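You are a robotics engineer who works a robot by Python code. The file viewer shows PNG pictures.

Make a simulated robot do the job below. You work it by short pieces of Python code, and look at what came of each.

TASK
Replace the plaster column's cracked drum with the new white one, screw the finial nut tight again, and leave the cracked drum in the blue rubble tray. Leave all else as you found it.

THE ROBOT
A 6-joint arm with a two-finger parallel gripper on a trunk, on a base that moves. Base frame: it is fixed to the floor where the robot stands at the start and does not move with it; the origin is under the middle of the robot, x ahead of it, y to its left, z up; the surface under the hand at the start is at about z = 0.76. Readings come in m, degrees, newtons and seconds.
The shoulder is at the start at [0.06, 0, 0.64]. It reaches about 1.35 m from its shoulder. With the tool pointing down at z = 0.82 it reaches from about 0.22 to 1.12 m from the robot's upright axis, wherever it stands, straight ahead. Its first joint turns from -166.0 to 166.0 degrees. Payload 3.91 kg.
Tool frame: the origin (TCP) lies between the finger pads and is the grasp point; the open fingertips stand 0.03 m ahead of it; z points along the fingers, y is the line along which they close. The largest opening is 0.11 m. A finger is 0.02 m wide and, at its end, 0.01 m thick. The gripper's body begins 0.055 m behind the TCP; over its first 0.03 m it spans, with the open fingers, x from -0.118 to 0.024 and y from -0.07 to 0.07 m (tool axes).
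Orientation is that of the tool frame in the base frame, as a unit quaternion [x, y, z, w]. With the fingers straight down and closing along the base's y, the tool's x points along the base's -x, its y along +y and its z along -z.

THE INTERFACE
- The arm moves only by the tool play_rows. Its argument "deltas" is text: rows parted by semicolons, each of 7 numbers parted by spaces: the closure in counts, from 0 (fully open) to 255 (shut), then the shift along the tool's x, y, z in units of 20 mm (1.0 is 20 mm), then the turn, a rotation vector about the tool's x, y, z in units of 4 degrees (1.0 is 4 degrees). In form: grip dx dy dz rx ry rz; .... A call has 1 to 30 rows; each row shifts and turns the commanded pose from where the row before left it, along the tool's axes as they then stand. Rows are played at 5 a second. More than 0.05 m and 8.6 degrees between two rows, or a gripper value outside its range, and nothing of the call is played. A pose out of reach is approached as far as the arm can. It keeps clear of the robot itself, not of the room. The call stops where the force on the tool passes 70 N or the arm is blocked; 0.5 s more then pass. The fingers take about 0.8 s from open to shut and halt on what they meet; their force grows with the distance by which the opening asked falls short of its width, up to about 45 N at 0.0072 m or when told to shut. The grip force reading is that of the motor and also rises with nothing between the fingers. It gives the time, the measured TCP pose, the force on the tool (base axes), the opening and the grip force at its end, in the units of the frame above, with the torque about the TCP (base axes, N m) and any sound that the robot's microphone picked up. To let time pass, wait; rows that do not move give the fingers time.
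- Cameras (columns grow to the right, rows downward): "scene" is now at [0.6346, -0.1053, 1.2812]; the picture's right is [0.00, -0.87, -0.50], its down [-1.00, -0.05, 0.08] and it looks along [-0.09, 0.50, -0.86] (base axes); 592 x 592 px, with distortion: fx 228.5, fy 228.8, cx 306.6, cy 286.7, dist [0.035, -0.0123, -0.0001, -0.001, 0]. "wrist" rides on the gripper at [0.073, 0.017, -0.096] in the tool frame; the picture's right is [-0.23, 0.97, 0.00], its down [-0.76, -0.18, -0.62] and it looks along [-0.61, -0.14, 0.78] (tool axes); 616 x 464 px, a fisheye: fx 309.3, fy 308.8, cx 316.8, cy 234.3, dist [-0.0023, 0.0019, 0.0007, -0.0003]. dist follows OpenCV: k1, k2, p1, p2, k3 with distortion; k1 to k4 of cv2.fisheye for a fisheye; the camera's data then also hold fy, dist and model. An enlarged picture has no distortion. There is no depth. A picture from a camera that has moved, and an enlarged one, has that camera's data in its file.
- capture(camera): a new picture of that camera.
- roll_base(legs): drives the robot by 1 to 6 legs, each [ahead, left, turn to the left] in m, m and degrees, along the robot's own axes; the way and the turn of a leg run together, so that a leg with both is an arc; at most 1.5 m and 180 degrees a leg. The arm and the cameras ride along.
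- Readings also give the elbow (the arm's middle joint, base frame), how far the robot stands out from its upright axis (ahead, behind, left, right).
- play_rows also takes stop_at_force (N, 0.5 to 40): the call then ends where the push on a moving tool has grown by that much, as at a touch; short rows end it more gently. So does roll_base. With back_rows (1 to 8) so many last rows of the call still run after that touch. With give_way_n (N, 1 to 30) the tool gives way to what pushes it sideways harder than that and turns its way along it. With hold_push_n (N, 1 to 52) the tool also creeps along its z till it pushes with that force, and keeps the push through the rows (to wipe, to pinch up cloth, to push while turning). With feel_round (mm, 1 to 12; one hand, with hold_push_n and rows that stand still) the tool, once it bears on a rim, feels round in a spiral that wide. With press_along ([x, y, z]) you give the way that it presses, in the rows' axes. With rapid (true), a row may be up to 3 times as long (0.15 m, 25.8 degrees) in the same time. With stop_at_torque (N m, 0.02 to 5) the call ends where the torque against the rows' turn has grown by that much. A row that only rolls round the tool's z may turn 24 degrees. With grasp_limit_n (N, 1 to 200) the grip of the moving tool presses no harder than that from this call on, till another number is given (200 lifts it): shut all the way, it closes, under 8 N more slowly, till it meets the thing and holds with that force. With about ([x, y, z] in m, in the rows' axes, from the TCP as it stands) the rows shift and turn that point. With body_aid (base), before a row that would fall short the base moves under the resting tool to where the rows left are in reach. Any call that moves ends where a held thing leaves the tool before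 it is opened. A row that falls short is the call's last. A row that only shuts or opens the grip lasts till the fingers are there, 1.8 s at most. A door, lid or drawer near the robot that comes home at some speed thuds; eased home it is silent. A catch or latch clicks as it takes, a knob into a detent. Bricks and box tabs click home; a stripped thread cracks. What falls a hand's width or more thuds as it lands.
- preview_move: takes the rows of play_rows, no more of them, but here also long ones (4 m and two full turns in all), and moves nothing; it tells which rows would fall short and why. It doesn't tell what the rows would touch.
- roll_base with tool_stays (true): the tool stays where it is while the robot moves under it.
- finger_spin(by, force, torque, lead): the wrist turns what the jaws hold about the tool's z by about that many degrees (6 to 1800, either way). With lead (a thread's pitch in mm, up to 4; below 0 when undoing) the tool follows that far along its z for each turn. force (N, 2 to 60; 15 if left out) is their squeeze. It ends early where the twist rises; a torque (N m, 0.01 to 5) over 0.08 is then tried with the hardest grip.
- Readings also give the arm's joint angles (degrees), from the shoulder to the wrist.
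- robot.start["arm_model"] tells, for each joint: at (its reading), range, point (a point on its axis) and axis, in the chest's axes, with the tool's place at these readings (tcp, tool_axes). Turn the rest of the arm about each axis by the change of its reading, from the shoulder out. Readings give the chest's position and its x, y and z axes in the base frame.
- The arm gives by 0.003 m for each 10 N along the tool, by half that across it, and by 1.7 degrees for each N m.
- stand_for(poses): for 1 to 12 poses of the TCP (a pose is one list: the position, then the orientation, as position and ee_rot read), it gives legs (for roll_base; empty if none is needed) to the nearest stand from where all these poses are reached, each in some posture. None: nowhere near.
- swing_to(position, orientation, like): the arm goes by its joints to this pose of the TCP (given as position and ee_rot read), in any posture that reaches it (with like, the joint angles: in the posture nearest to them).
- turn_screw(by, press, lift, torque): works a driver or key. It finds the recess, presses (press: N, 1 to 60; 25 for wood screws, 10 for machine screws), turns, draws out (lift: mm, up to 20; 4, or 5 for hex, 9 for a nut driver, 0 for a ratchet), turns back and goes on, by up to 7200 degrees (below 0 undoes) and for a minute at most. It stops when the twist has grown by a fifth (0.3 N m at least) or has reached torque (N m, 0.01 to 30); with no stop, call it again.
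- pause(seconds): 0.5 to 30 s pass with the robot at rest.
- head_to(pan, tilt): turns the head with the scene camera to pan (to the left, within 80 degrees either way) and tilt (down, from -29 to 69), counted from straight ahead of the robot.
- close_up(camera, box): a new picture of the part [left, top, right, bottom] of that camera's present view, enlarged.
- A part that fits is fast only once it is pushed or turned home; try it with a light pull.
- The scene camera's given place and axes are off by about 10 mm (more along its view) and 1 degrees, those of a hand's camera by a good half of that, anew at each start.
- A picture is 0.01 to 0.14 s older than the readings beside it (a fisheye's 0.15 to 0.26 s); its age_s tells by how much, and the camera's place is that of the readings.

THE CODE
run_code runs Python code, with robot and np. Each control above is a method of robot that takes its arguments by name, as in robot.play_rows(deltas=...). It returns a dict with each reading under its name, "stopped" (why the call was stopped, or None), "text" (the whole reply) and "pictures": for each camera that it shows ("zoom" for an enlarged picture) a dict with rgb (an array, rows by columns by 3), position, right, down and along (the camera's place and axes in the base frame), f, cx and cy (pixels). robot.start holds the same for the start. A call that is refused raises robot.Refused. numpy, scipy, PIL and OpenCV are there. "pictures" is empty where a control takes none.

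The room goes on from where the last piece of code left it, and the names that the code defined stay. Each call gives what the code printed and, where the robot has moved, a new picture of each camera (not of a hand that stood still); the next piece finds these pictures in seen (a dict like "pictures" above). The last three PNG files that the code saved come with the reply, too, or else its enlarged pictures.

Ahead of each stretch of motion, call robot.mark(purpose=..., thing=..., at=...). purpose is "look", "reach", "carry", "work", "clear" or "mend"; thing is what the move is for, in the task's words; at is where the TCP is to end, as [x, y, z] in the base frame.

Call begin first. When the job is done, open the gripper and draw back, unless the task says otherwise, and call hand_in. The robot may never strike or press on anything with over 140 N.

Request:
begin()

```text
The code runs in /workdir/runs/start0.
t: 0.0
position: [0.5344, -0.158, 1.2441]
ee_rot: [0.0, 1.0, -0.001, 0.001]
force: [-0.3, -1.0, 0.5]
wrist_torque: [0.02, -0.02, -0.02]
grip_width: 0.1098
grip_force: 0.0
joint angles: [18.6, -5.2, 0.0, 76.9, -0.1, 108.2, -18.6]
elbow: [0.0563, 0.0037, 1.2333]
robot x, y, heading: [-0.0004, 0.0006, 0.2]
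stands out: [0.657, 0.305, 0.305, 0.305]
chest position: [0.0607, -0.001, 0.6396]
chest axes: [[1.0, 0.0, -0.0024], [0.0, 1.0, 0.0005], [0.0024, -0.0005, 1.0]]
head pan, tilt: [30.1, 5.4]
at 0 s; pictures: scene, wrist
```

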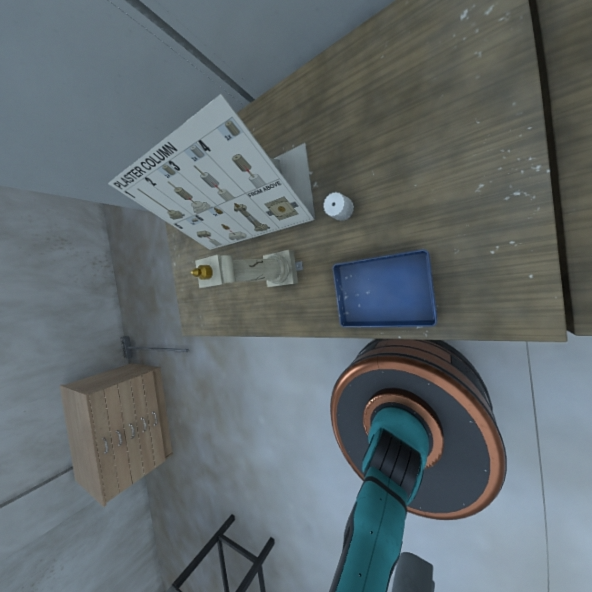

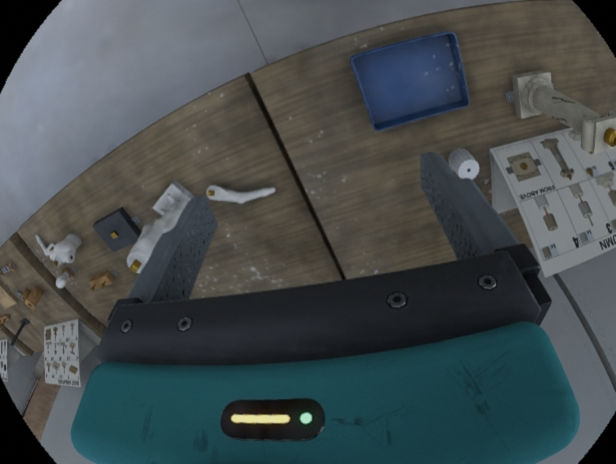

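```python
print(robot.start.keys())
print(robot.start['arm_model'])
for k,v in robot.start['pictures'].items():
    print(k,{a:b for a,b in v.items() if a!='rgb'})
from PIL import Image
import cv2
def zoom(cam,box,name=None,rot=0):
    r=robot.close_up(camera=cam,box=box)
    p=r['pictures']['zoom']
    if name:
        im=Image.fromarray(p['rgb'])
        if rot: im=im.rotate(rot,expand=True)
        im.save(name)
    return p
z1=zoom('scene',[100,80,320,260],'a.png',-90)
z2=zoom('scene',[180,210,320,330],'b.png',-90)
z3=zoom('wrist',[490,50,616,176],'c.png',90)
print(z1['rgb'].shape,{a:b for a,b in z1.items() if a!='rgb'})
```

```text
dict_keys(['stopped', 'text', 't', 'position', 'ee_rot', 'force', 'wrist_torque', 'grip_width', 'grip_force', 'joint angles', 'elbow', 'robot x, y, heading', 'stands out', 'chest position', 'chest axes', 'head pan, tilt', 'pictures', 'arm_model'])
{'at': [18.56, -5.2, 0.0, 76.85, -0.08, 108.21, -18.59], 'range': [[-164.0, 164.0], [-84.0, 118.0], [0.0, 0.0], [2.0, 147.0], [-164.0, 164.0], [-115.0, 115.0], [-172.0, 172.0]], 'point': [[-0.0012, 0.0002, -0.1493], [-0.0015, 0.0003, 0.0007], [-0.0172, 0.0055, 0.1777], [-0.0102, 0.003, 0.5952], [0.1333, -0.0452, 0.6946], [0.4679, -0.1575, 0.8126], [0.4682, -0.1577, 0.7426]], 'axis': [[0.0024, -0.0005, -1.0], [0.3182, 0.948, 0.0003], [0.0, 0.0, 0.0], [0.3182, 0.948, 0.0003], [0.8991, -0.3019, 0.3171], [0.3186, 0.9479, -0.001], [0.0043, -0.0024, -1.0]], 'slides': [False, False, False, False, False, False, False], 'tcp': [0.4688, -0.158, 0.6076], 'tool_axes': [[-1.0, -0.0003, -0.0043], [-0.0003, 1.0, -0.0024], [0.0043, -0.0024, -1.0]]}
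scene {'position': array([ 0.6346, -0.1053,  1.2812]), 'right': array([ 0.    , -0.8655, -0.5009]), 'down': array([-0.9955, -0.0475,  0.0819]), 'along': array([-0.0947,  0.4987, -0.8616]), 'f': 228.5, 'cx': 306.6, 'cy': 286.7, 'fy': 228.8, 'dist': array([ 0.035 , -0.0123, -0.0001, -0.001 ,  0.    ]), 'model': 'radial', 'age_s': 0.044}
wrist {'position': array([ 0.4613, -0.141 ,  1.3396]), 'right': array([ 0.2281,  0.9736, -0.0025]), 'down': array([ 0.7624, -0.177 ,  0.6224]), 'along': array([ 0.6056, -0.1439, -0.7827]), 'f': 309.3, 'cx': 316.8, 'cy': 234.3, 'fy': 308.8, 'dist': array([-0.0023,  0.0019,  0.0007, -0.0003]), 'model': 'fisheye', 'age_s': 0.223}
(592, 592, 3) {'position': array([ 0.6346, -0.1053,  1.2812]), 'right': array([ 0.    , -0.8655, -0.5009]), 'down': array([-0.9955, -0.0475,  0.0819]), 'along': array([-0.0947,  0.4987, -0.8616]), 'f': 627.9, 'cx': 555.0, 'cy': 609.8, 'age_s': 0.044}
at 0 s; pictures: a.png, b.png, c.png
```

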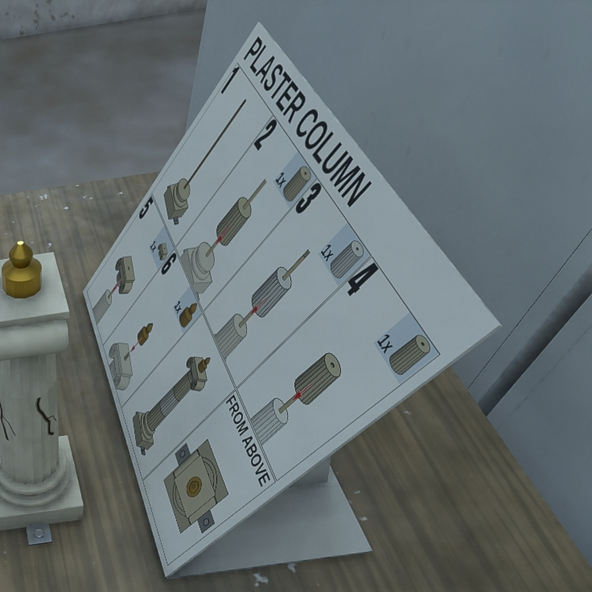

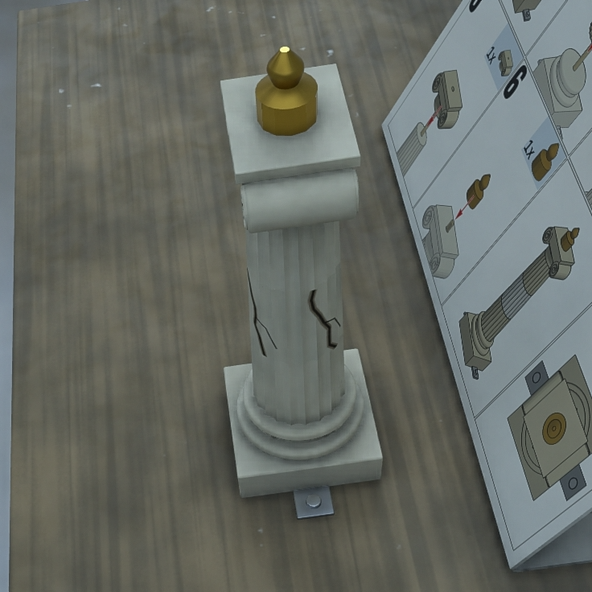

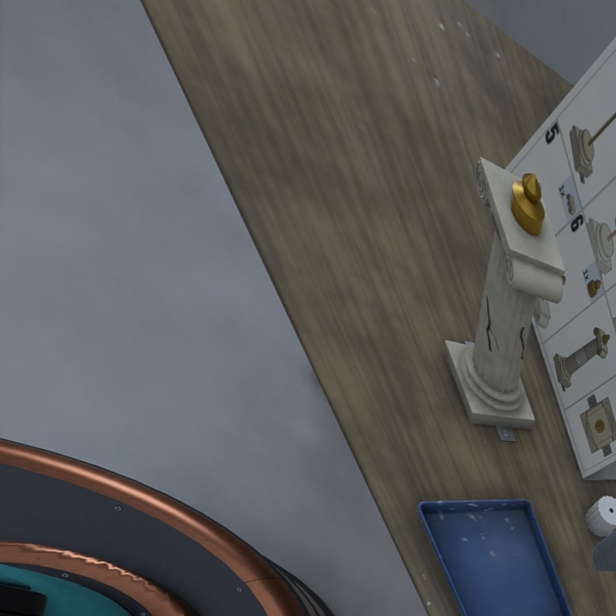

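```python
zs_col=zoom('scene',[185,215,305,335],'a.png')
zs_drum=zoom('scene',[305,175,375,245],'b.png')
zw_col=zoom('wrist',[500,55,616,171],'c.png')
for z in (zs_col,zs_drum,zw_col): print(z['rgb'].shape,{a:b for a,b in z.items() if a!='rgb'})
```

```text
(592, 592, 3) {'position': array([ 0.6346, -0.1053,  1.2812]), 'right': array([ 0.    , -0.8655, -0.5009]), 'down': array([-0.9955, -0.0475,  0.0819]), 'along': array([-0.0947,  0.4987, -0.8616]), 'f': 1131.9, 'cx': 597.9, 'cy': 353.4, 'age_s': 0.044}
(592, 592, 3) {'position': array([ 0.6346, -0.1053,  1.2812]), 'right': array([ 0.    , -0.8655, -0.5009]), 'down': array([-0.9955, -0.0475,  0.0819]), 'along': array([-0.0947,  0.4987, -0.8616]), 'f': 1939.0, 'cx': 13.5, 'cy': 941.6, 'age_s': 0.044}
(616, 616, 3) {'position': array([ 0.4613, -0.141 ,  1.3396]), 'right': array([ 0.2281,  0.9736, -0.0025]), 'down': array([ 0.7624, -0.177 ,  0.6224]), 'along': array([ 0.6056, -0.1439, -0.7827]), 'f': 322.9, 'cx': -76.7, 'cy': 692.3, 'age_s': 0.223}
at 0 s; pictures: a.png, b.png, c.png
```

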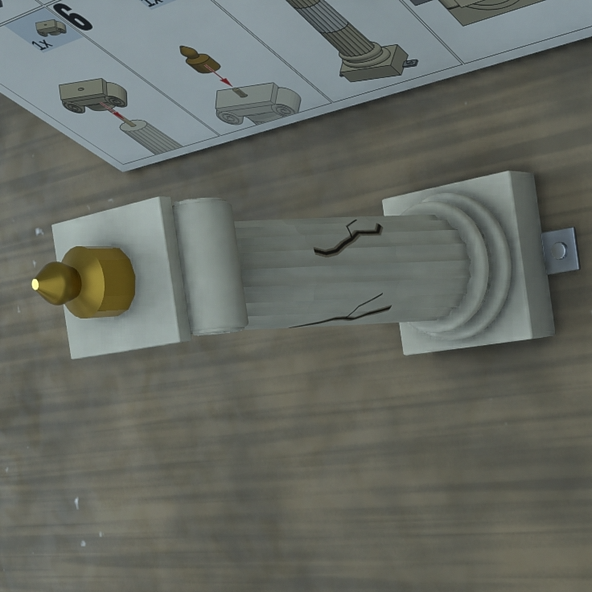

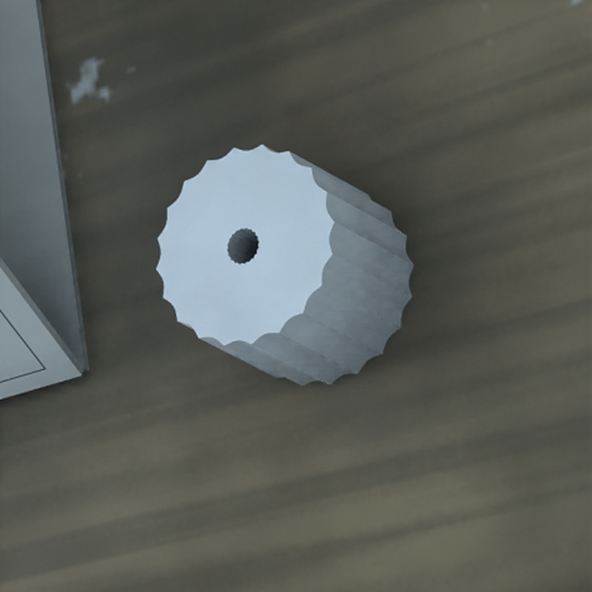

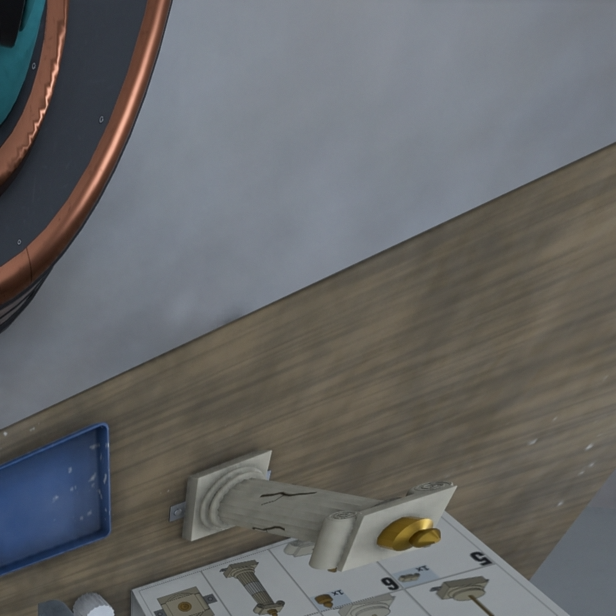

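```python
from scipy.spatial.transform import Rotation as R
def ray(p,u,v):
    if p.get('model')=='fisheye':
        K=np.array([[p['f'],0,p['cx']],[0,p['fy'],p['cy']],[0,0,1.]])
        xd=(u-p['cx'])/p['f']; yd=(v-p['cy'])/p['fy']
        td=np.hypot(xd,yd); th=td; k=p['dist']
        for i in range(20): th=td/(1+k[0]*th**2+k[1]*th**4+k[2]*th**6+k[3]*th**8)
        d=np.array([np.sin(th)*xd/td,np.sin(th)*yd/td,np.cos(th)])
    elif p.get('model')=='radial':
        K=np.array([[p['f'],0,p['cx']],[0,p['fy'],p['cy']],[0,0,1.]])
        x,y=cv2.undistortPoints(np.array([[[u,v]]],float),K,np.array(p['dist']))[0,0]
        d=np.array([x,y,1])
    else:
        d=np.array([(u-p['cx'])/p['f'],(v-p['cy'])/p.get('fy',p['f']),1])
    w=d[0]*p['right']+d[1]*p['down']+d[2]*p['along']
    return np.array(p['position']),w/np.linalg.norm(w)
def onz(p,u,v,z):
    o,d=ray(p,u,v); return o+d*(z-o[2])/d[2]
def tri(*obs):
    A=np.zeros((3,3));b=np.zeros(3);rs=[]
    for p,u,v in obs:
        o,d=ray(p,u,v);M=np.eye(3)-np.outer(d,d);A+=M;b+=M@o;rs.append((o,M))
    x=np.linalg.solve(A,b)
    return x,[round(float(np.linalg.norm(M@(x-o))),4) for o,M in rs]
def proj(p,X):
    X=np.array(X,float)-p['position']
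    x,y,z=X@p['right'],X@p['down'],X@p['along']
    if p.get('model')=='fisheye':
        r=np.hypot(x,y);th=np.arctan2(r,z);k=p['dist']
        td=th*(1+k[0]*th**2+k[1]*th**4+k[2]*th**6+k[3]*th**8)
        return np.array([p['cx']+p['f']*td*x/r,p['cy']+p['fy']*td*y/r]).T
    x=x/z;y=y/z
    if p.get('model')=='radial':
        k1,k2,p1,p2,k3=p['dist'];r2=x*x+y*y;s=1+k1*r2+k2*r2**2+k3*r2**3
        x,y=x*s+2*p1*x*y+p2*(r2+2*x*x),y*s+p1*(r2+2*y*y)+2*p2*x*y
    return np.array([p['cx']+p['f']*x,p['cy']+p.get('fy',p['f'])*y]).T
np.set_printoptions(precision=4,suppress=True)
S0=robot.start['pictures']['scene'];W0=robot.start['pictures']['wrist']
print('tip',tri((zs_col,35,284),(zw_col,436,538)))
print('cap near-right (x-,y-)',tri((zs_col,180,342),(zw_col,358,516)))
print('cap (x-,y+)',tri((zs_col,72,358),(zw_col,458,485)))
print('cap (x+,y-)',tri((zs_col,160,197),(zw_col,346,570)))
print('base top (x-,y+)',tri((zs_col,404,354),(zw_col,271,451)))
print('base top (x-,y-)',tri((zs_col,530,338),(zw_col,197,477)))
print('base top (x+,y-)',tri((zs_col,511,171),(zw_col,191,541)))
print('bolt',tri((zs_col,560,250),(zw_col,177,511)))
print('drum top',tri((zs_drum,243,245),(W0,469,170)))
for uv in [(333,264),(428,250),(436,325),(341,326)]: print('tray',onz(S0,*uv,0.78))
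for uv in [(314,220),(210,249),(305,144),(183,336),(566,341)]: print('sheet/table',onz(S0,*uv,0.76))
print('sheet top',tri((S0,221,95),(W0,545,277)))
```

```text
tip (array([0.6221, 0.2543, 1.0471]), [0.0035, 0.0035])
cap near-right (x-,y-) (array([0.6018, 0.2156, 1.0186]), [0.0023, 0.0023])
cap (x-,y+) (array([0.5931, 0.28  , 1.018 ]), [0.0047, 0.0047])
cap (x+,y-) (array([0.6518, 0.2273, 1.0188]), [0.005, 0.005])
base top (x-,y+) (array([0.5777, 0.2847, 0.8198]), [0.004, 0.004])
base top (x-,y-) (array([0.5888, 0.2077, 0.8123]), [0.0022, 0.0022])
base top (x+,y-) (array([0.6707, 0.2132, 0.8225]), [0.0035, 0.0035])
bolt (array([0.6324, 0.2019, 0.7945]), [0.0029, 0.0029])
drum top (array([0.7543, 0.0841, 0.8487]), [0.0012, 0.0012])
tray [0.6368 0.1127 0.78  ]
tray [ 0.6626 -0.0833  0.78  ]
tray [ 0.5193 -0.1031  0.78  ]
tray [0.4904 0.0904 0.78  ]
sheet/table [0.7471 0.1748 0.76  ]
sheet/table [0.688  0.5763 0.76  ]
sheet/table [0.9322 0.2007 0.76  ]
sheet/table [0.3571 0.7549 0.76  ]
sheet/table [ 0.5132 -0.282   0.76  ]
sheet top (array([0.8562, 0.158 , 1.0546]), [0.0023, 0.0023])
at 0 s; pictures: none, as the robot has not moved
```

```python
print(onz(zs_col,560,250,0.764),onz(zw_col,177,511,0.764))
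for a,b in [((404,354),(271,451)),((530,338),(197,477)),((511,171),(191,541))]:
    print(onz(zs_col,*a,0.78),onz(zw_col,*b,0.78))
print(onz(zs_col,383,198,0.78))
print(onz(zs_drum,243,245,0.82),onz(W0,469,170,0.82))
zz=zoom('scene',[105,80,320,255])
# rectify sheet
pts=np.float32([proj(zz,onz(S0,*uv,0.7)) for uv in [(109,183),(221,95),(314,220),(210,249)]])
H=cv2.getPerspectiveTransform(pts,np.float32([[0,0],[1200,0],[1200,850],[0,850]]))
acc=np.zeros((850,1200,3));wt=np.zeros((850,1200,1))
for bx in [[105,130,205,230],[170,85,270,185],[220,150,320,250],[150,160,250,260]]:
    z=zoom('scene',bx)
    pts=np.float32([proj(z,onz(S0,*uv,0.7)) for uv in [(109,183),(221,95),(314,220),(210,249)]])
    H=cv2.getPerspectiveTransform(pts,np.float32([[0,0],[1200,0],[1200,850],[0,850]]))
    m=cv2.warpPerspective(np.ones((592,592),np.float32),H,(1200,850))[...,None]>0.99
    acc+=cv2.warpPerspective(z['rgb'],H,(1200,850))*m;wt+=m
Image.fromarray(np.clip(acc/np.maximum(wt,1)*1.5,0,255).astype(np.uint8)).save('a.png')
z=zoom('scene',[225,235,295,305]);Image.fromarray(np.clip((z['rgb'].astype(float)-50)*2.8,0,255).astype(np.uint8)).rotate(-90).save('b.png')
```

```text
[0.6323 0.2175 0.764 ] [0.6424 0.2246 0.764 ]
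[0.5731 0.3127 0.78  ] [0.5873 0.3229 0.78  ]
[0.5858 0.2265 0.78  ] [0.5968 0.2318 0.78  ]
[0.674 0.238 0.78 ] [0.6887 0.2469 0.78  ]
[0.6616 0.3262 0.78  ]
[0.7622 0.0953 0.82  ] [0.7716 0.0986 0.82  ]
at 0 s; pictures: a.png, b.png
```

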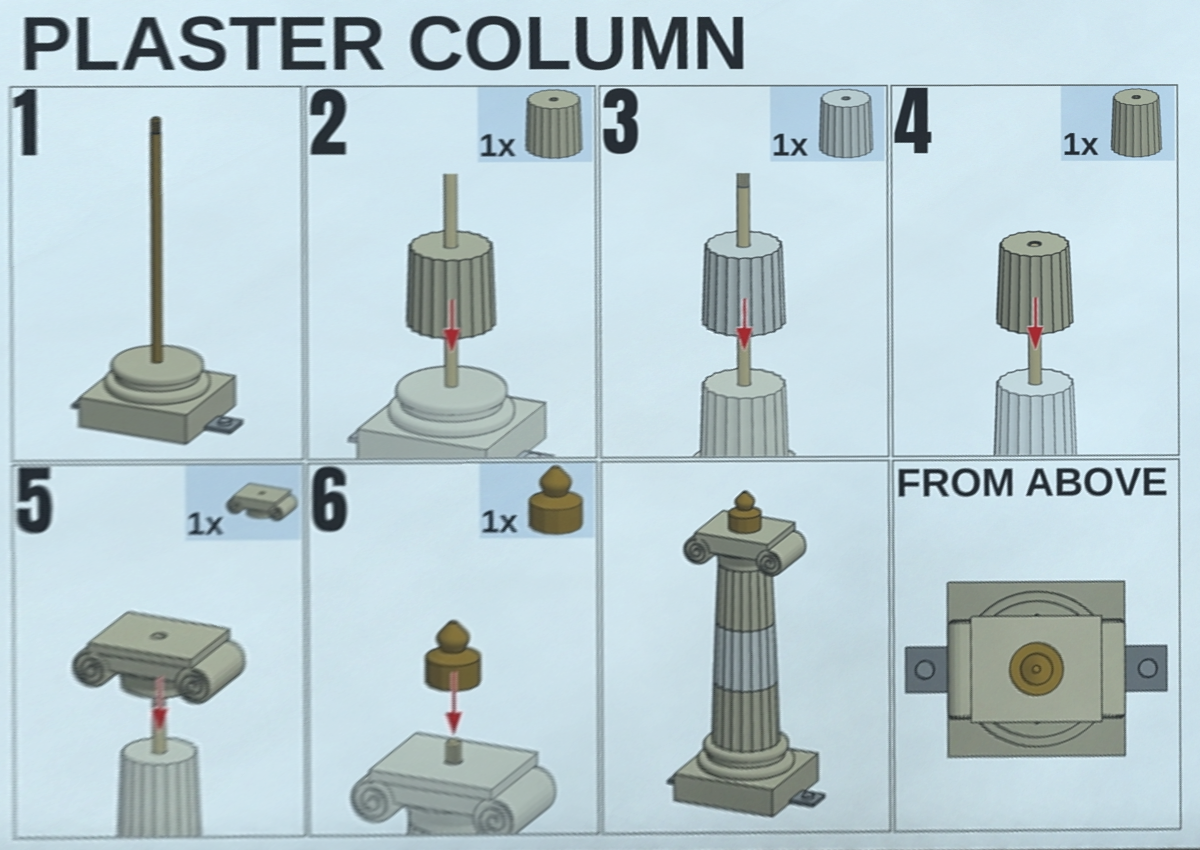

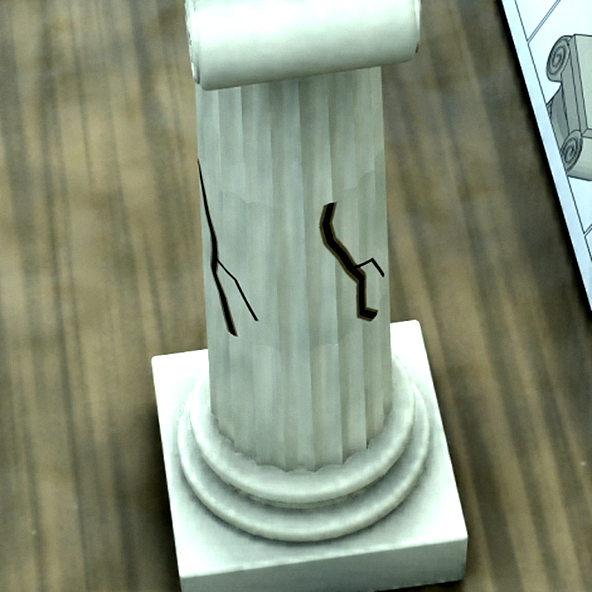

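```python
last=robot.start; GRIP=0
def pose(r=None):
    r=r or last
    return np.array(r['position'],float),R.from_quat(r['ee_rot'])
DOWN=R.from_quat([0,1,0,0])
def ori(yaw=0,tilt=0):
    # tilt>0: fingers point outward (along yaw heading)
    return R.from_euler('z',yaw,degrees=True)*R.from_euler('y',-tilt,degrees=True)*DOWN
def rows_from(poses,grips,start=None):
    p,q=start or pose();out=[]
    for (p2,q2),g in zip(poses,grips):
        d=q.inv().apply(p2-p)/0.02; w=np.degrees((q.inv()*q2).as_rotvec())/4
        out.append('%d '%round(g)+' '.join('%.4f'%x for x in [*d,*w]));p,q=p2,q2
    return '; '.join(out)
def plan(wps,v=0.04,w=7.0,grip=None,start=None,blend=0.02,ease=True):
    p,q=start or pose();P=[p];Q=[q]
    for wp in wps:
        p2=np.array(wp[0],float);q2=wp[1] if wp[1] is not None else Q[-1]
        rv=(Q[-1].inv()*q2).as_rotvec();n=max(2,int(40*max(np.linalg.norm(p2-P[-1])/v,np.degrees(np.linalg.norm(rv))/w)))
        p0,q0=P[-1],Q[-1]
        for i in range(1,n+1): P.append(p0+(p2-p0)*i/n);Q.append(q0*R.from_rotvec(rv*i/n))
    N=len(P)-1;L=N/40
    n=int(np.ceil(L+(1 if ease and L>1 else 0)));n=max(n,1)
    sp=np.ones(n)
    if ease and n>2: sp[0]=sp[-1]=0.5
    s=np.round(np.cumsum(sp)/sp.sum()*N).astype(int)
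    g1=GRIP if grip is None else grip
    gs=[GRIP+(g1-GRIP)*min(1,(i+1)/max(1,n*0.6)) for i in range(n)]
    return rows_from([(P[i],Q[i]) for i in s],gs,start),g1
LOG=[]
def show(r):
    p,q=pose(r);z=q.apply([0,0,1]);y=q.apply([0,1,0])
    print('t',r['t'],'pos',p,'z',z,'yaw %.1f'%np.degrees(np.arctan2(-y[0],y[1])),'F',r['force'],'T',r['wrist_torque'],'w',r['grip_width'],'gf',r['grip_force'],'J',r['joint angles'],'stopped',r['stopped'])
def play(rows,**kw):
    global last,GRIP
    r=robot.play_rows(deltas=rows,**kw);last=r;GRIP=float(rows.split(';')[-1].split()[0]);LOG.append(r);show(r);return r
def go(wps,v=0.04,w=7.0,grip=None,**kw):
    rows,g=plan(wps,v,w,grip);return play(rows,**kw)
def cnt(width): return 255*(1-width/0.11)
robot.mark(purpose='reach',thing='finial nut',at=[0.625,0.278,1.10])
r1=go([([0.575,0.08,1.17],ori(4))])
for k,v in r1['pictures'].items():
    print(k,{a:b for a,b in v.items() if a!='rgb'})
print(r1['text'])
```

```text
t 3.0 pos [0.5729 0.0796 1.1712] z [-0.0019 -0.0041 -1.    ] yaw 3.8 F [-0.1, -0.1, 0.5] T [0.02, 0.02, 0.0] w 0.1098 gf 0.2 J [-8.9, -5.7, 0.0, 85.3, -0.2, 100.4, 5.0] stopped None
t: 3.0
position: [0.5729, 0.0796, 1.1712]
ee_rot: [-0.033, 0.999, -0.002, -0.001]
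force: [-0.1, -0.1, 0.5]
wrist_torque: [0.02, 0.02, 0.0]
grip_width: 0.1098
grip_force: 0.2
joint angles: [-8.9, -5.7, 0.0, 85.3, -0.2, 100.4, 5.0]
elbow: [0.0491, -0.0008, 1.2344]
joints allow a turn about the tool's z of: [160.0, -170.0]
robot x, y, heading: [-0.0004, 0.0006, 0.2]
stands out: [0.698, 0.305, 0.305, 0.305]
chest position: [0.0608, -0.0005, 0.6396]
chest axes: [[1.0, 0.0, -0.0024], [0.0, 1.0, -0.0002], [0.0024, 0.0002, 1.0]]
head pan, tilt: [30.1, 5.4]
at 3 s; pictures: scene, wrist
```

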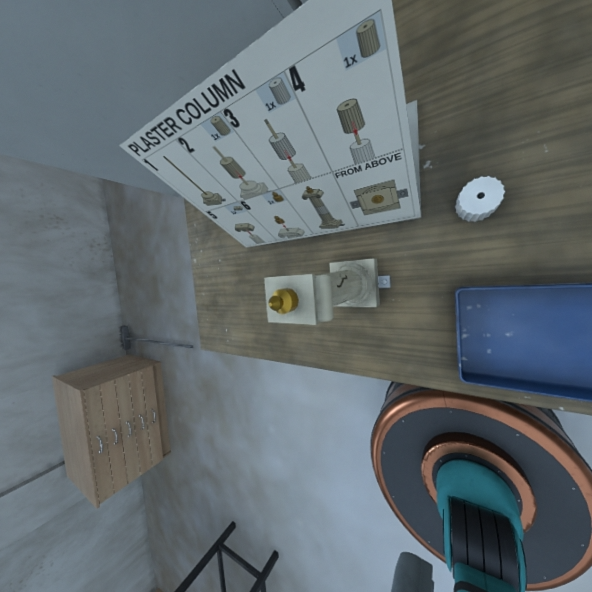

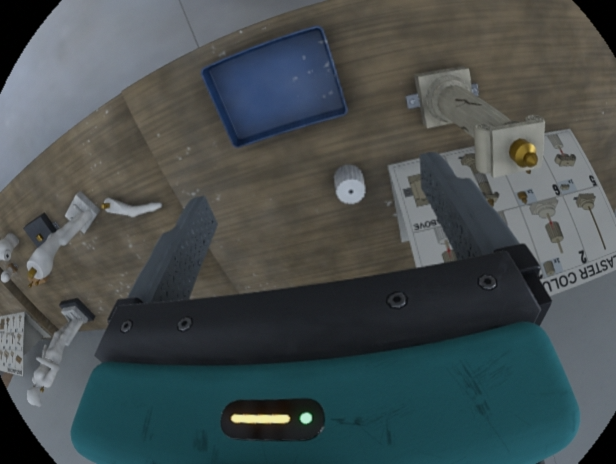

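```python
S1=seen['scene'];W1=seen['wrist']
def intool(p,r=None):
    P,Q=pose(r);return Q.inv().apply(p['position']-P),Q.inv().apply([p['right'],p['down'],p['along']])
print(intool(S1),intool(S0,robot.start),intool(W1))
zs1=zoom('scene',[260,225,396,361],'a.png')
zw1=zoom('wrist',[400,50,555,205],'b.png')
zs1d=zoom('scene',[445,165,515,235]);zw1d=zoom('wrist',[315,150,385,220])
Image.fromarray(np.hstack([zs1d['rgb'],zw1d['rgb'][:592]])).save('c.png')
```

```text
(array([-0.101 ,  0.0536, -0.0373]), array([[-0.0003, -0.8646,  0.5025],
       [ 0.9954, -0.0484, -0.0826],
       [ 0.0957,  0.5002,  0.8606]])) (array([-0.1003,  0.0526, -0.037 ]), array([[ 0.001 , -0.8645,  0.5026],
       [ 0.9953, -0.0477, -0.0838],
       [ 0.0964,  0.5004,  0.8604]])) (array([ 0.0706,  0.0174, -0.0965]), array([[-0.2261,  0.9741,  0.0002],
       [-0.7631, -0.177 , -0.6215],
       [-0.6054, -0.1407,  0.7834]]))
at 3 s; pictures: a.png, b.png, c.png
```

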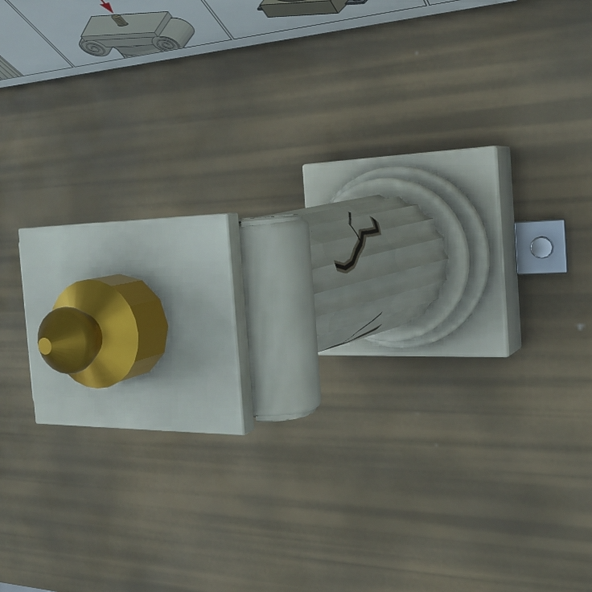

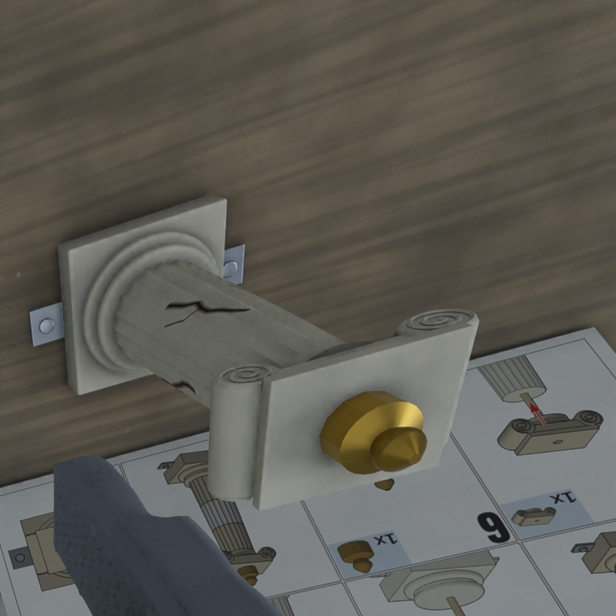

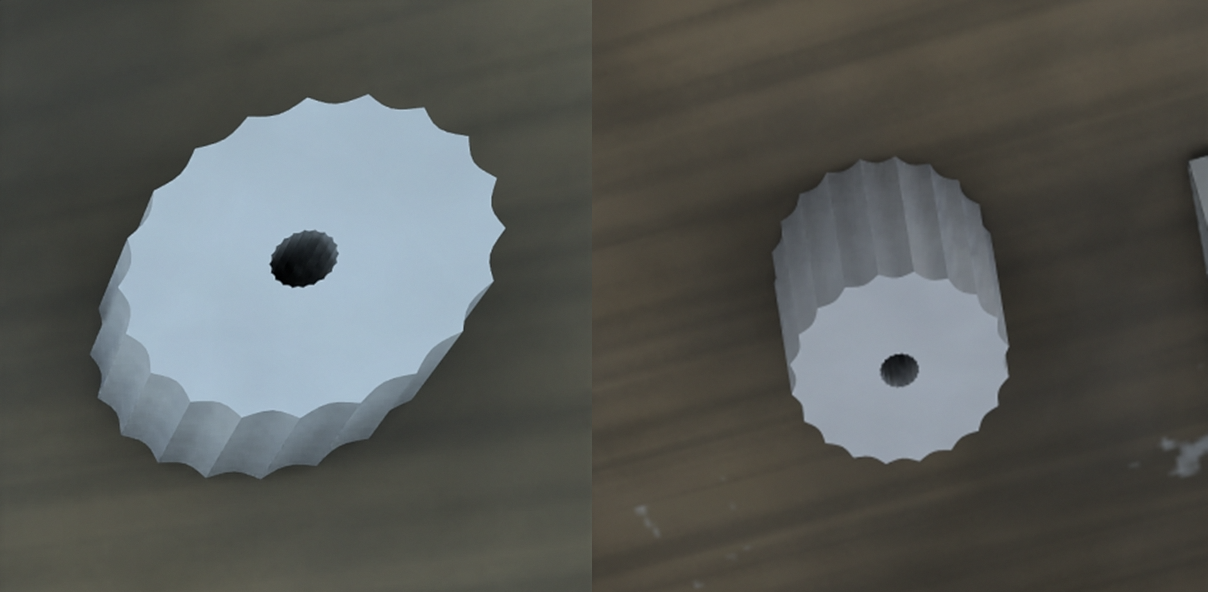

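```python
r=robot.capture(camera='wrist');print(r['text'])
print('tip',tri((zs_col,35,284),(zs1,45,346)))
for n,a,b,c,d in [('cap--',(180,342),(244,434),(358,516),(270,381)),('cap-+',(72,358),(36,423),(458,485),(477,319)),('cap+-',(160,197),(229,213),(346,570),(259,509)),
  ('base--',(530,338),(508,357),(197,477),(68,247)),('base+-',(511,171),(497,146),(191,541),(78,393)),('bolt',(560,250),(541,247),(177,511),(46,326))]:
    print(n,tri((zs_col,*a),(zs1,*b)),tri((zw_col,*c),(zw1,*d)),tri((zs1,*b),(zw1,*d)))
print('cap++',tri((zs_col,52,226),(zs1,19,229)))
print('base++',tri((zs_col,383,198),(zs1,303,165)))
print('drum',tri((zs_drum,243,245),(zs1d,304,259)),tri((W0,469,170),(zw1d,899-592,370)),tri((zs1d,304,259),(zw1d,899-592,370)))
print('sheet',tri((S0,109,183),(S1,120,146)),tri((S0,314,220),(S1,421,218)),tri((S0,210,249),(S1,245,247)))
```

```text
taken
tip (array([0.6195, 0.2874, 1.0217]), [0.0011, 0.0011])
cap-- (array([0.5971, 0.2497, 0.988 ]), [0.0009, 0.0009]) (array([0.6174, 0.2595, 0.9823]), [0.0013, 0.0013]) (array([0.6039, 0.24  , 1.0121]), [0.0017, 0.0017])
cap-+ (array([0.5874, 0.3162, 0.988 ]), [0.0013, 0.0013]) (array([0.6043, 0.3247, 0.9899]), [0.0024, 0.0024]) (array([0.5938, 0.3032, 1.0104]), [0.0032, 0.0032])
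cap+- (array([0.6525, 0.2583, 0.9875]), [0.0007, 0.0007]) (array([0.666 , 0.2591, 0.9977]), [0.0011, 0.0011]) (array([0.6538, 0.2459, 1.015 ]), [0.0019, 0.0019])
base-- (array([0.584 , 0.233 , 0.7707]), [0.0009, 0.0009]) (array([0.5978, 0.2397, 0.7683]), [0.0019, 0.0019]) (array([0.5894, 0.2277, 0.804 ]), [0.0016, 0.0016])
base+- (array([0.6744, 0.2474, 0.7664]), [0.0006, 0.0006]) (array([0.6894, 0.2515, 0.773 ]), [0.0021, 0.0021]) (array([0.6732, 0.238 , 0.8106]), [0.0013, 0.0013])
bolt (array([0.6313, 0.2284, 0.747 ]), [0.001, 0.001]) (array([0.6462, 0.2335, 0.75  ]), [0.0006, 0.0006]) (array([0.634 , 0.2209, 0.7924]), [0.001, 0.001])
cap++ (array([0.642 , 0.3265, 0.9867]), [0.0008, 0.0008])
base++ (array([0.6611, 0.3385, 0.7661]), [0.0013, 0.0013])
drum (array([0.7666, 0.1031, 0.8021]), [0.0006, 0.0006]) (array([0.7799, 0.1054, 0.805 ]), [0.0006, 0.0006]) (array([0.7572, 0.1055, 0.8409]), [0.0012, 0.0012])
sheet (array([0.8553, 0.6911, 0.9792]), [0.0007, 0.0007]) (array([0.7475, 0.1773, 0.7553]), [0.0006, 0.0006]) (array([0.6888, 0.6138, 0.732 ]), [0.0022, 0.0022])
at 3 s; pictures: none, as the robot has not moved
```

```python
# keep richer records of this stand-point for calibration (no motion)
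VIEWS=[('scene',0,S0),('wrist',0,W0),('scene',0,zs_col),('wrist',0,zw_col),('scene',0,z1),('scene',0,zs_drum),('scene',1,S1),('wrist',1,W1),('scene',1,zs1),('wrist',1,zw1)]
for bx in [[200,20,440,260],[400,120,592,312]]: VIEWS.append(('scene',1,zoom('scene',bx)))
for bx in [[190,10,400,220],[390,110,590,310]]: VIEWS.append(('wrist',1,zoom('wrist',bx)))
r2=go([([0.625,0.28,1.10],ori(9))],grip=cnt(0.07))
Image.fromarray(VIEWS[-1][2]['rgb']).save('a.png')
```

```text
t 5.3 pos [0.6261 0.28   1.0998] z [-0.0041  0.0017 -1.    ] yaw 9.3 F [0.0, 0.8, 0.4] T [0.02, -0.03, 0.01] w 0.0695 gf 0.1 J [-26.4, 3.7, 0.0, 82.8, 0.3, 93.4, 17.1] stopped None
at 5 s; pictures: scene, wrist, a.png
```

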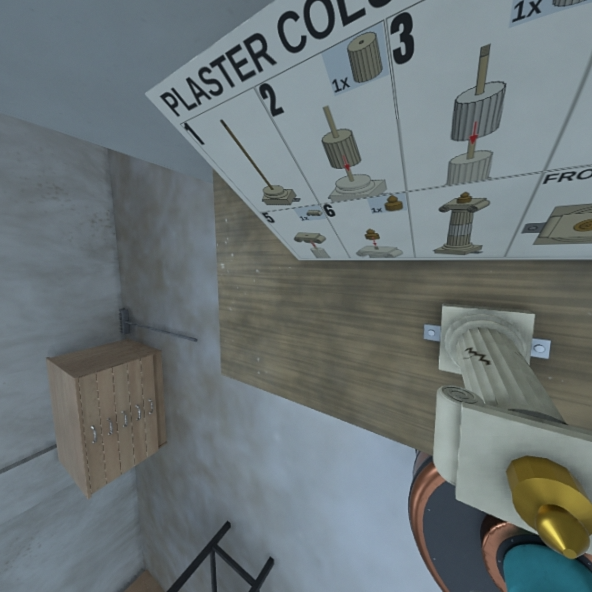

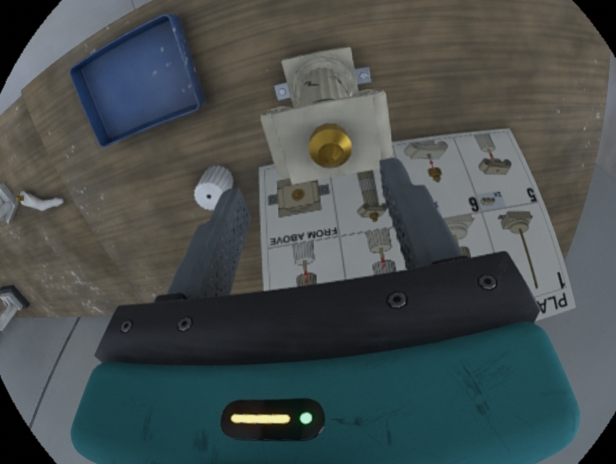

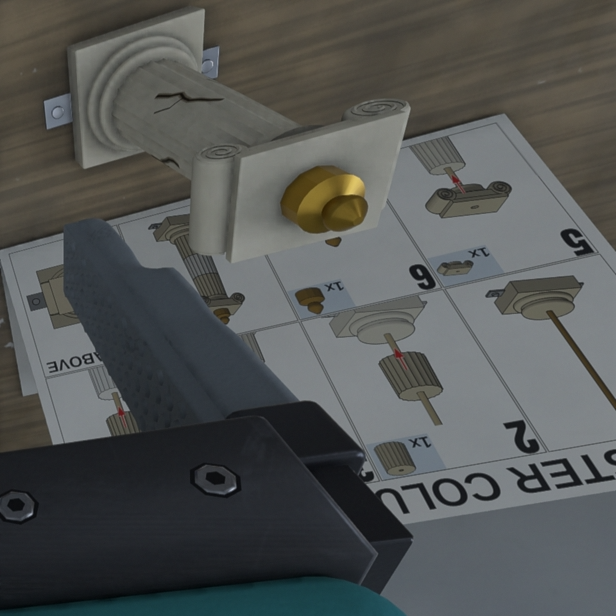

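```python
S2=seen['scene'];W2=seen['wrist']
zs2=zoom('scene',[410,290,592,472],'a.png')
zs2b=zoom('scene',[432,432,592,592],'b.png')
zw2=zoom('wrist',[250,40,400,190],'c.png')
zw2d=zoom('wrist',[180,155,250,225])
print(intool(S2),intool(W2))
```

```text
(array([-0.0993,  0.0547, -0.0382]), array([[-0.0006, -0.8638,  0.5039],
       [ 0.9955, -0.048 , -0.0812],
       [ 0.0943,  0.5017,  0.8599]])) (array([ 0.074 ,  0.0191, -0.0957]), array([[-0.2274,  0.9739, -0.0023],
       [-0.7611, -0.1793, -0.6233],
       [-0.6074, -0.1399,  0.7819]]))
at 5 s; pictures: a.png, b.png, c.png
```

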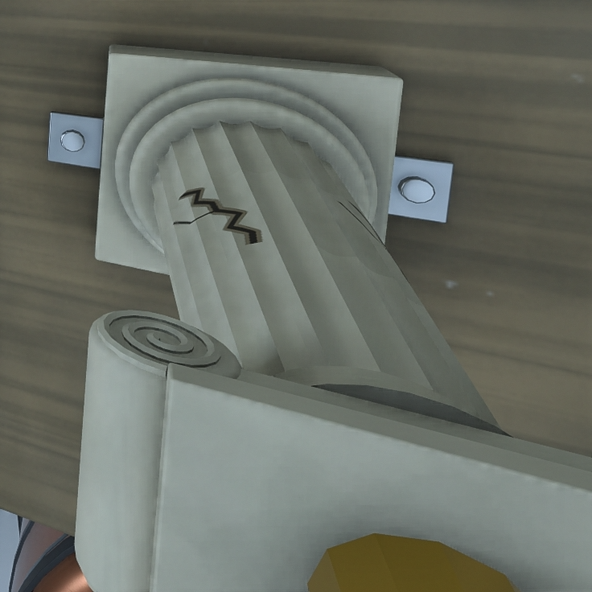

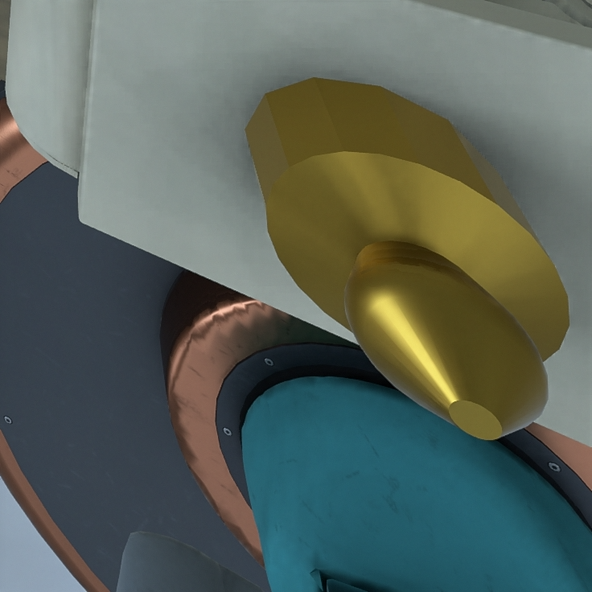

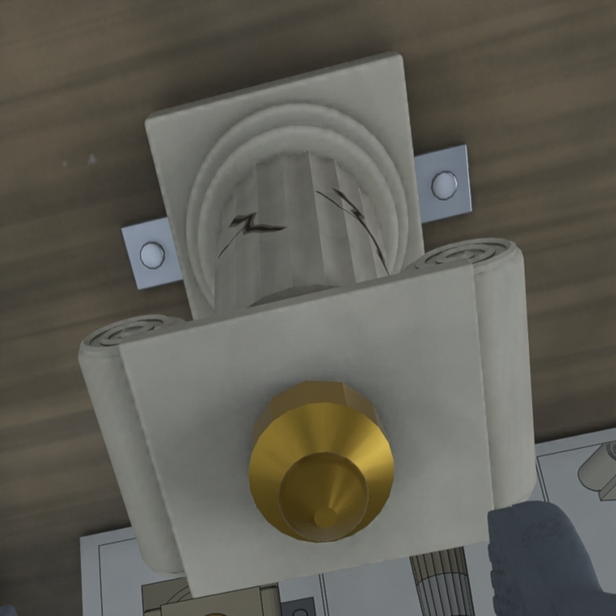

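```python
def camR(p):
    M=np.array([p['right'],p['down'],p['along']]).T
    U,_,Vt=np.linalg.svd(M);return R.from_matrix(U@Vt)
P0,Q0=pose(robot.start)
am=robot.start['arm_model']
WT=Q0.inv().apply(W0['position']-P0);WR=Q0.inv()*camR(W0)
print(WT)
def tcp_from(w):
    q=camR(w)*WR.inv();return w['position']-q.apply(WT),q
def now():
    return tcp_from(robot.capture(camera='wrist')['pictures']['wrist'])
for w in (W0,W1,W2):
    p,q=tcp_from(w);print(p,q.as_matrix()[:,2],q.as_matrix()[:,1])
zs2c=zoom('scene',[140,0,440,300]);zs2e=zoom('scene',[312,0,592,280]);zw2b=zoom('wrist',[380,110,590,320]);zw2c=zoom('wrist',[55,0,225,170])
robot.mark(purpose='look',thing='finial nut',at=[0.625,0.28,1.10])
r=robot.head_to(pan=0,tilt=58);last=r;show(r);print(r['text'])
s=robot.capture(camera='scene')['pictures']['scene'];print(intool(s))
```

```text
[ 0.0729  0.0168 -0.0957]
[ 0.5344 -0.158   1.2441] [ 0.002 -0.002 -1.   ] [ 0.     1.    -0.002]
[0.5753 0.0806 1.1721] [-0.0005 -0.0035 -1.    ] [-0.0681  0.9977 -0.0034]
[0.625  0.2824 1.1001] [-0.0003  0.0048 -1.    ] [-0.1621  0.9868  0.0048]
t 6.6 pos [0.6261 0.2795 1.0999] z [-0.0041  0.0017 -1.    ] yaw 9.4 F [0.8, 0.7, 0.0] T [0.0, -0.01, 0.0] w 0.0695 gf 0.1 J [-26.3, 3.7, 0.0, 82.8, 0.3, 93.5, 16.9] stopped None
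t: 6.6
position: [0.6261, 0.2795, 1.0999]
ee_rot: [-0.082, 0.997, 0.001, -0.002]
force: [0.8, 0.7, 0.0]
wrist_torque: [0.0, -0.01, 0.0]
grip_width: 0.0695
grip_force: 0.1
joint angles: [-26.3, 3.7, 0.0, 82.8, 0.3, 93.5, 16.9]
elbow: [0.137, 0.0357, 1.2334]
robot x, y, heading: [-0.0004, 0.0006, 0.2]
stands out: [0.738, 0.305, 0.349, 0.305]
chest position: [0.0616, 0.0002, 0.6397]
chest axes: [[1.0, 0.0, -0.0031], [0.0, 1.0, -0.0011], [0.0031, 0.0011, 1.0]]
head pan, tilt: [15.6, 30.9]
cut short: leg 1
(array([-0.0519,  0.0287, -0.0314]), array([[-0.0003, -0.9625,  0.2711],
       [ 0.858 , -0.1395, -0.4945],
       [ 0.5137,  0.2324,  0.8258]]))
at 7 s; pictures: scene, wrist, 032_zoom.png, 033_zoom.png, 034_zoom.png
```

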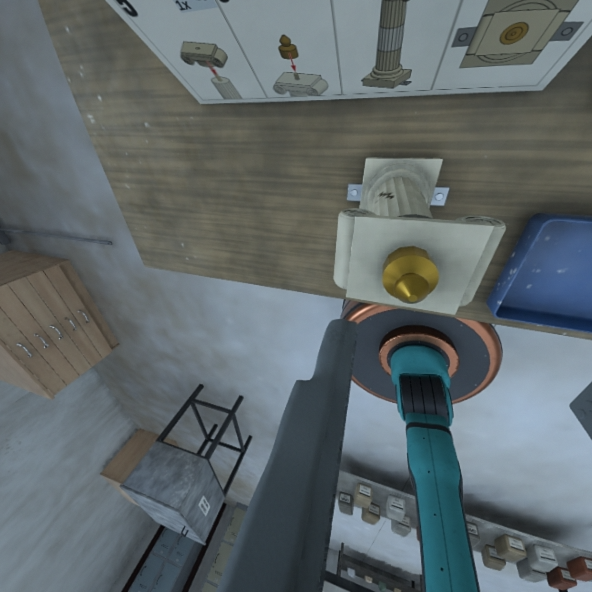

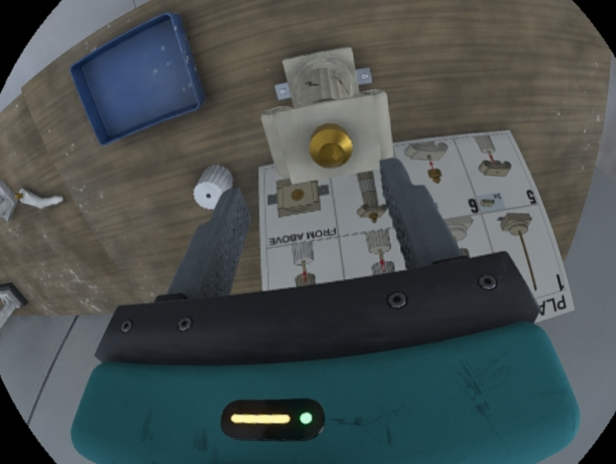

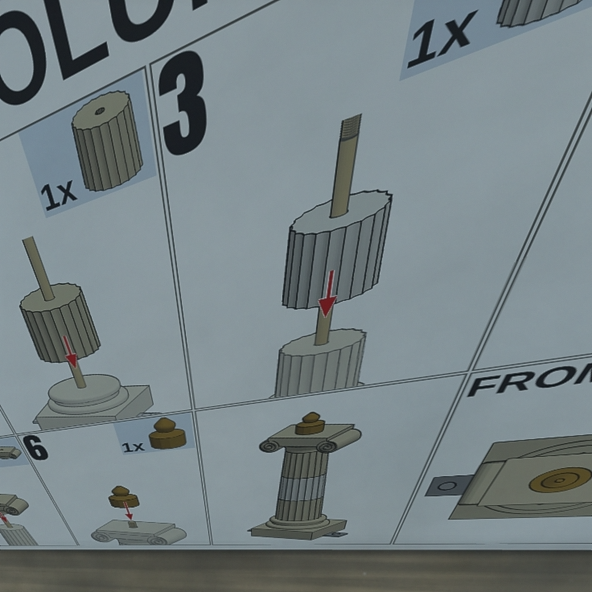

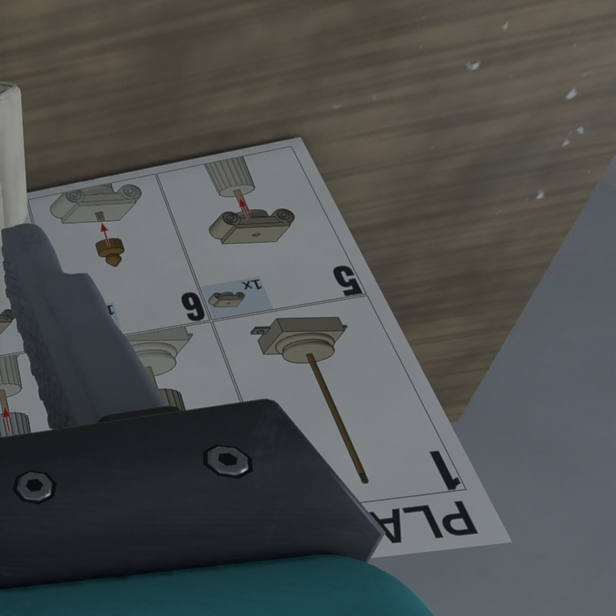

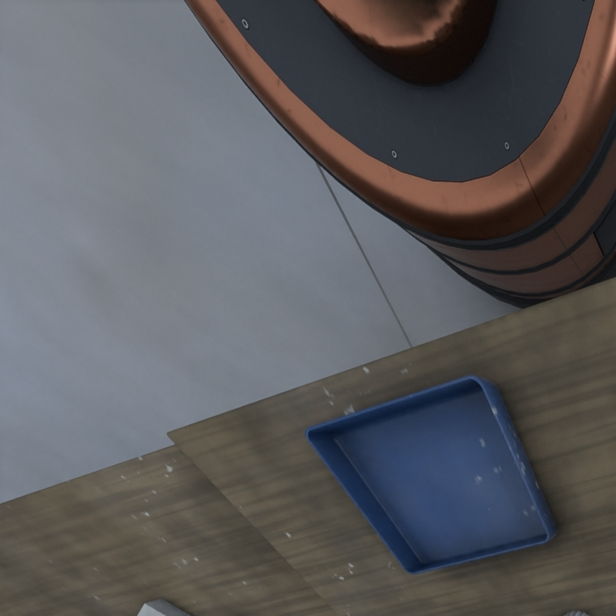

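```python
S3=seen['scene'];W3=seen['wrist']
p,q=tcp_from(W3);print(p,q.as_matrix()[:,2])
zs3=zoom('scene',[325,145,515,335],'a.png')
zs3b=zoom('scene',[370,235,450,315],'b.png')
zw3=zoom('wrist',[300,115,360,175],'c.png')
```

```text
[0.6251 0.282  1.1002] [-0.0005  0.0045 -1.    ]
at 7 s; pictures: a.png, b.png, c.png
```

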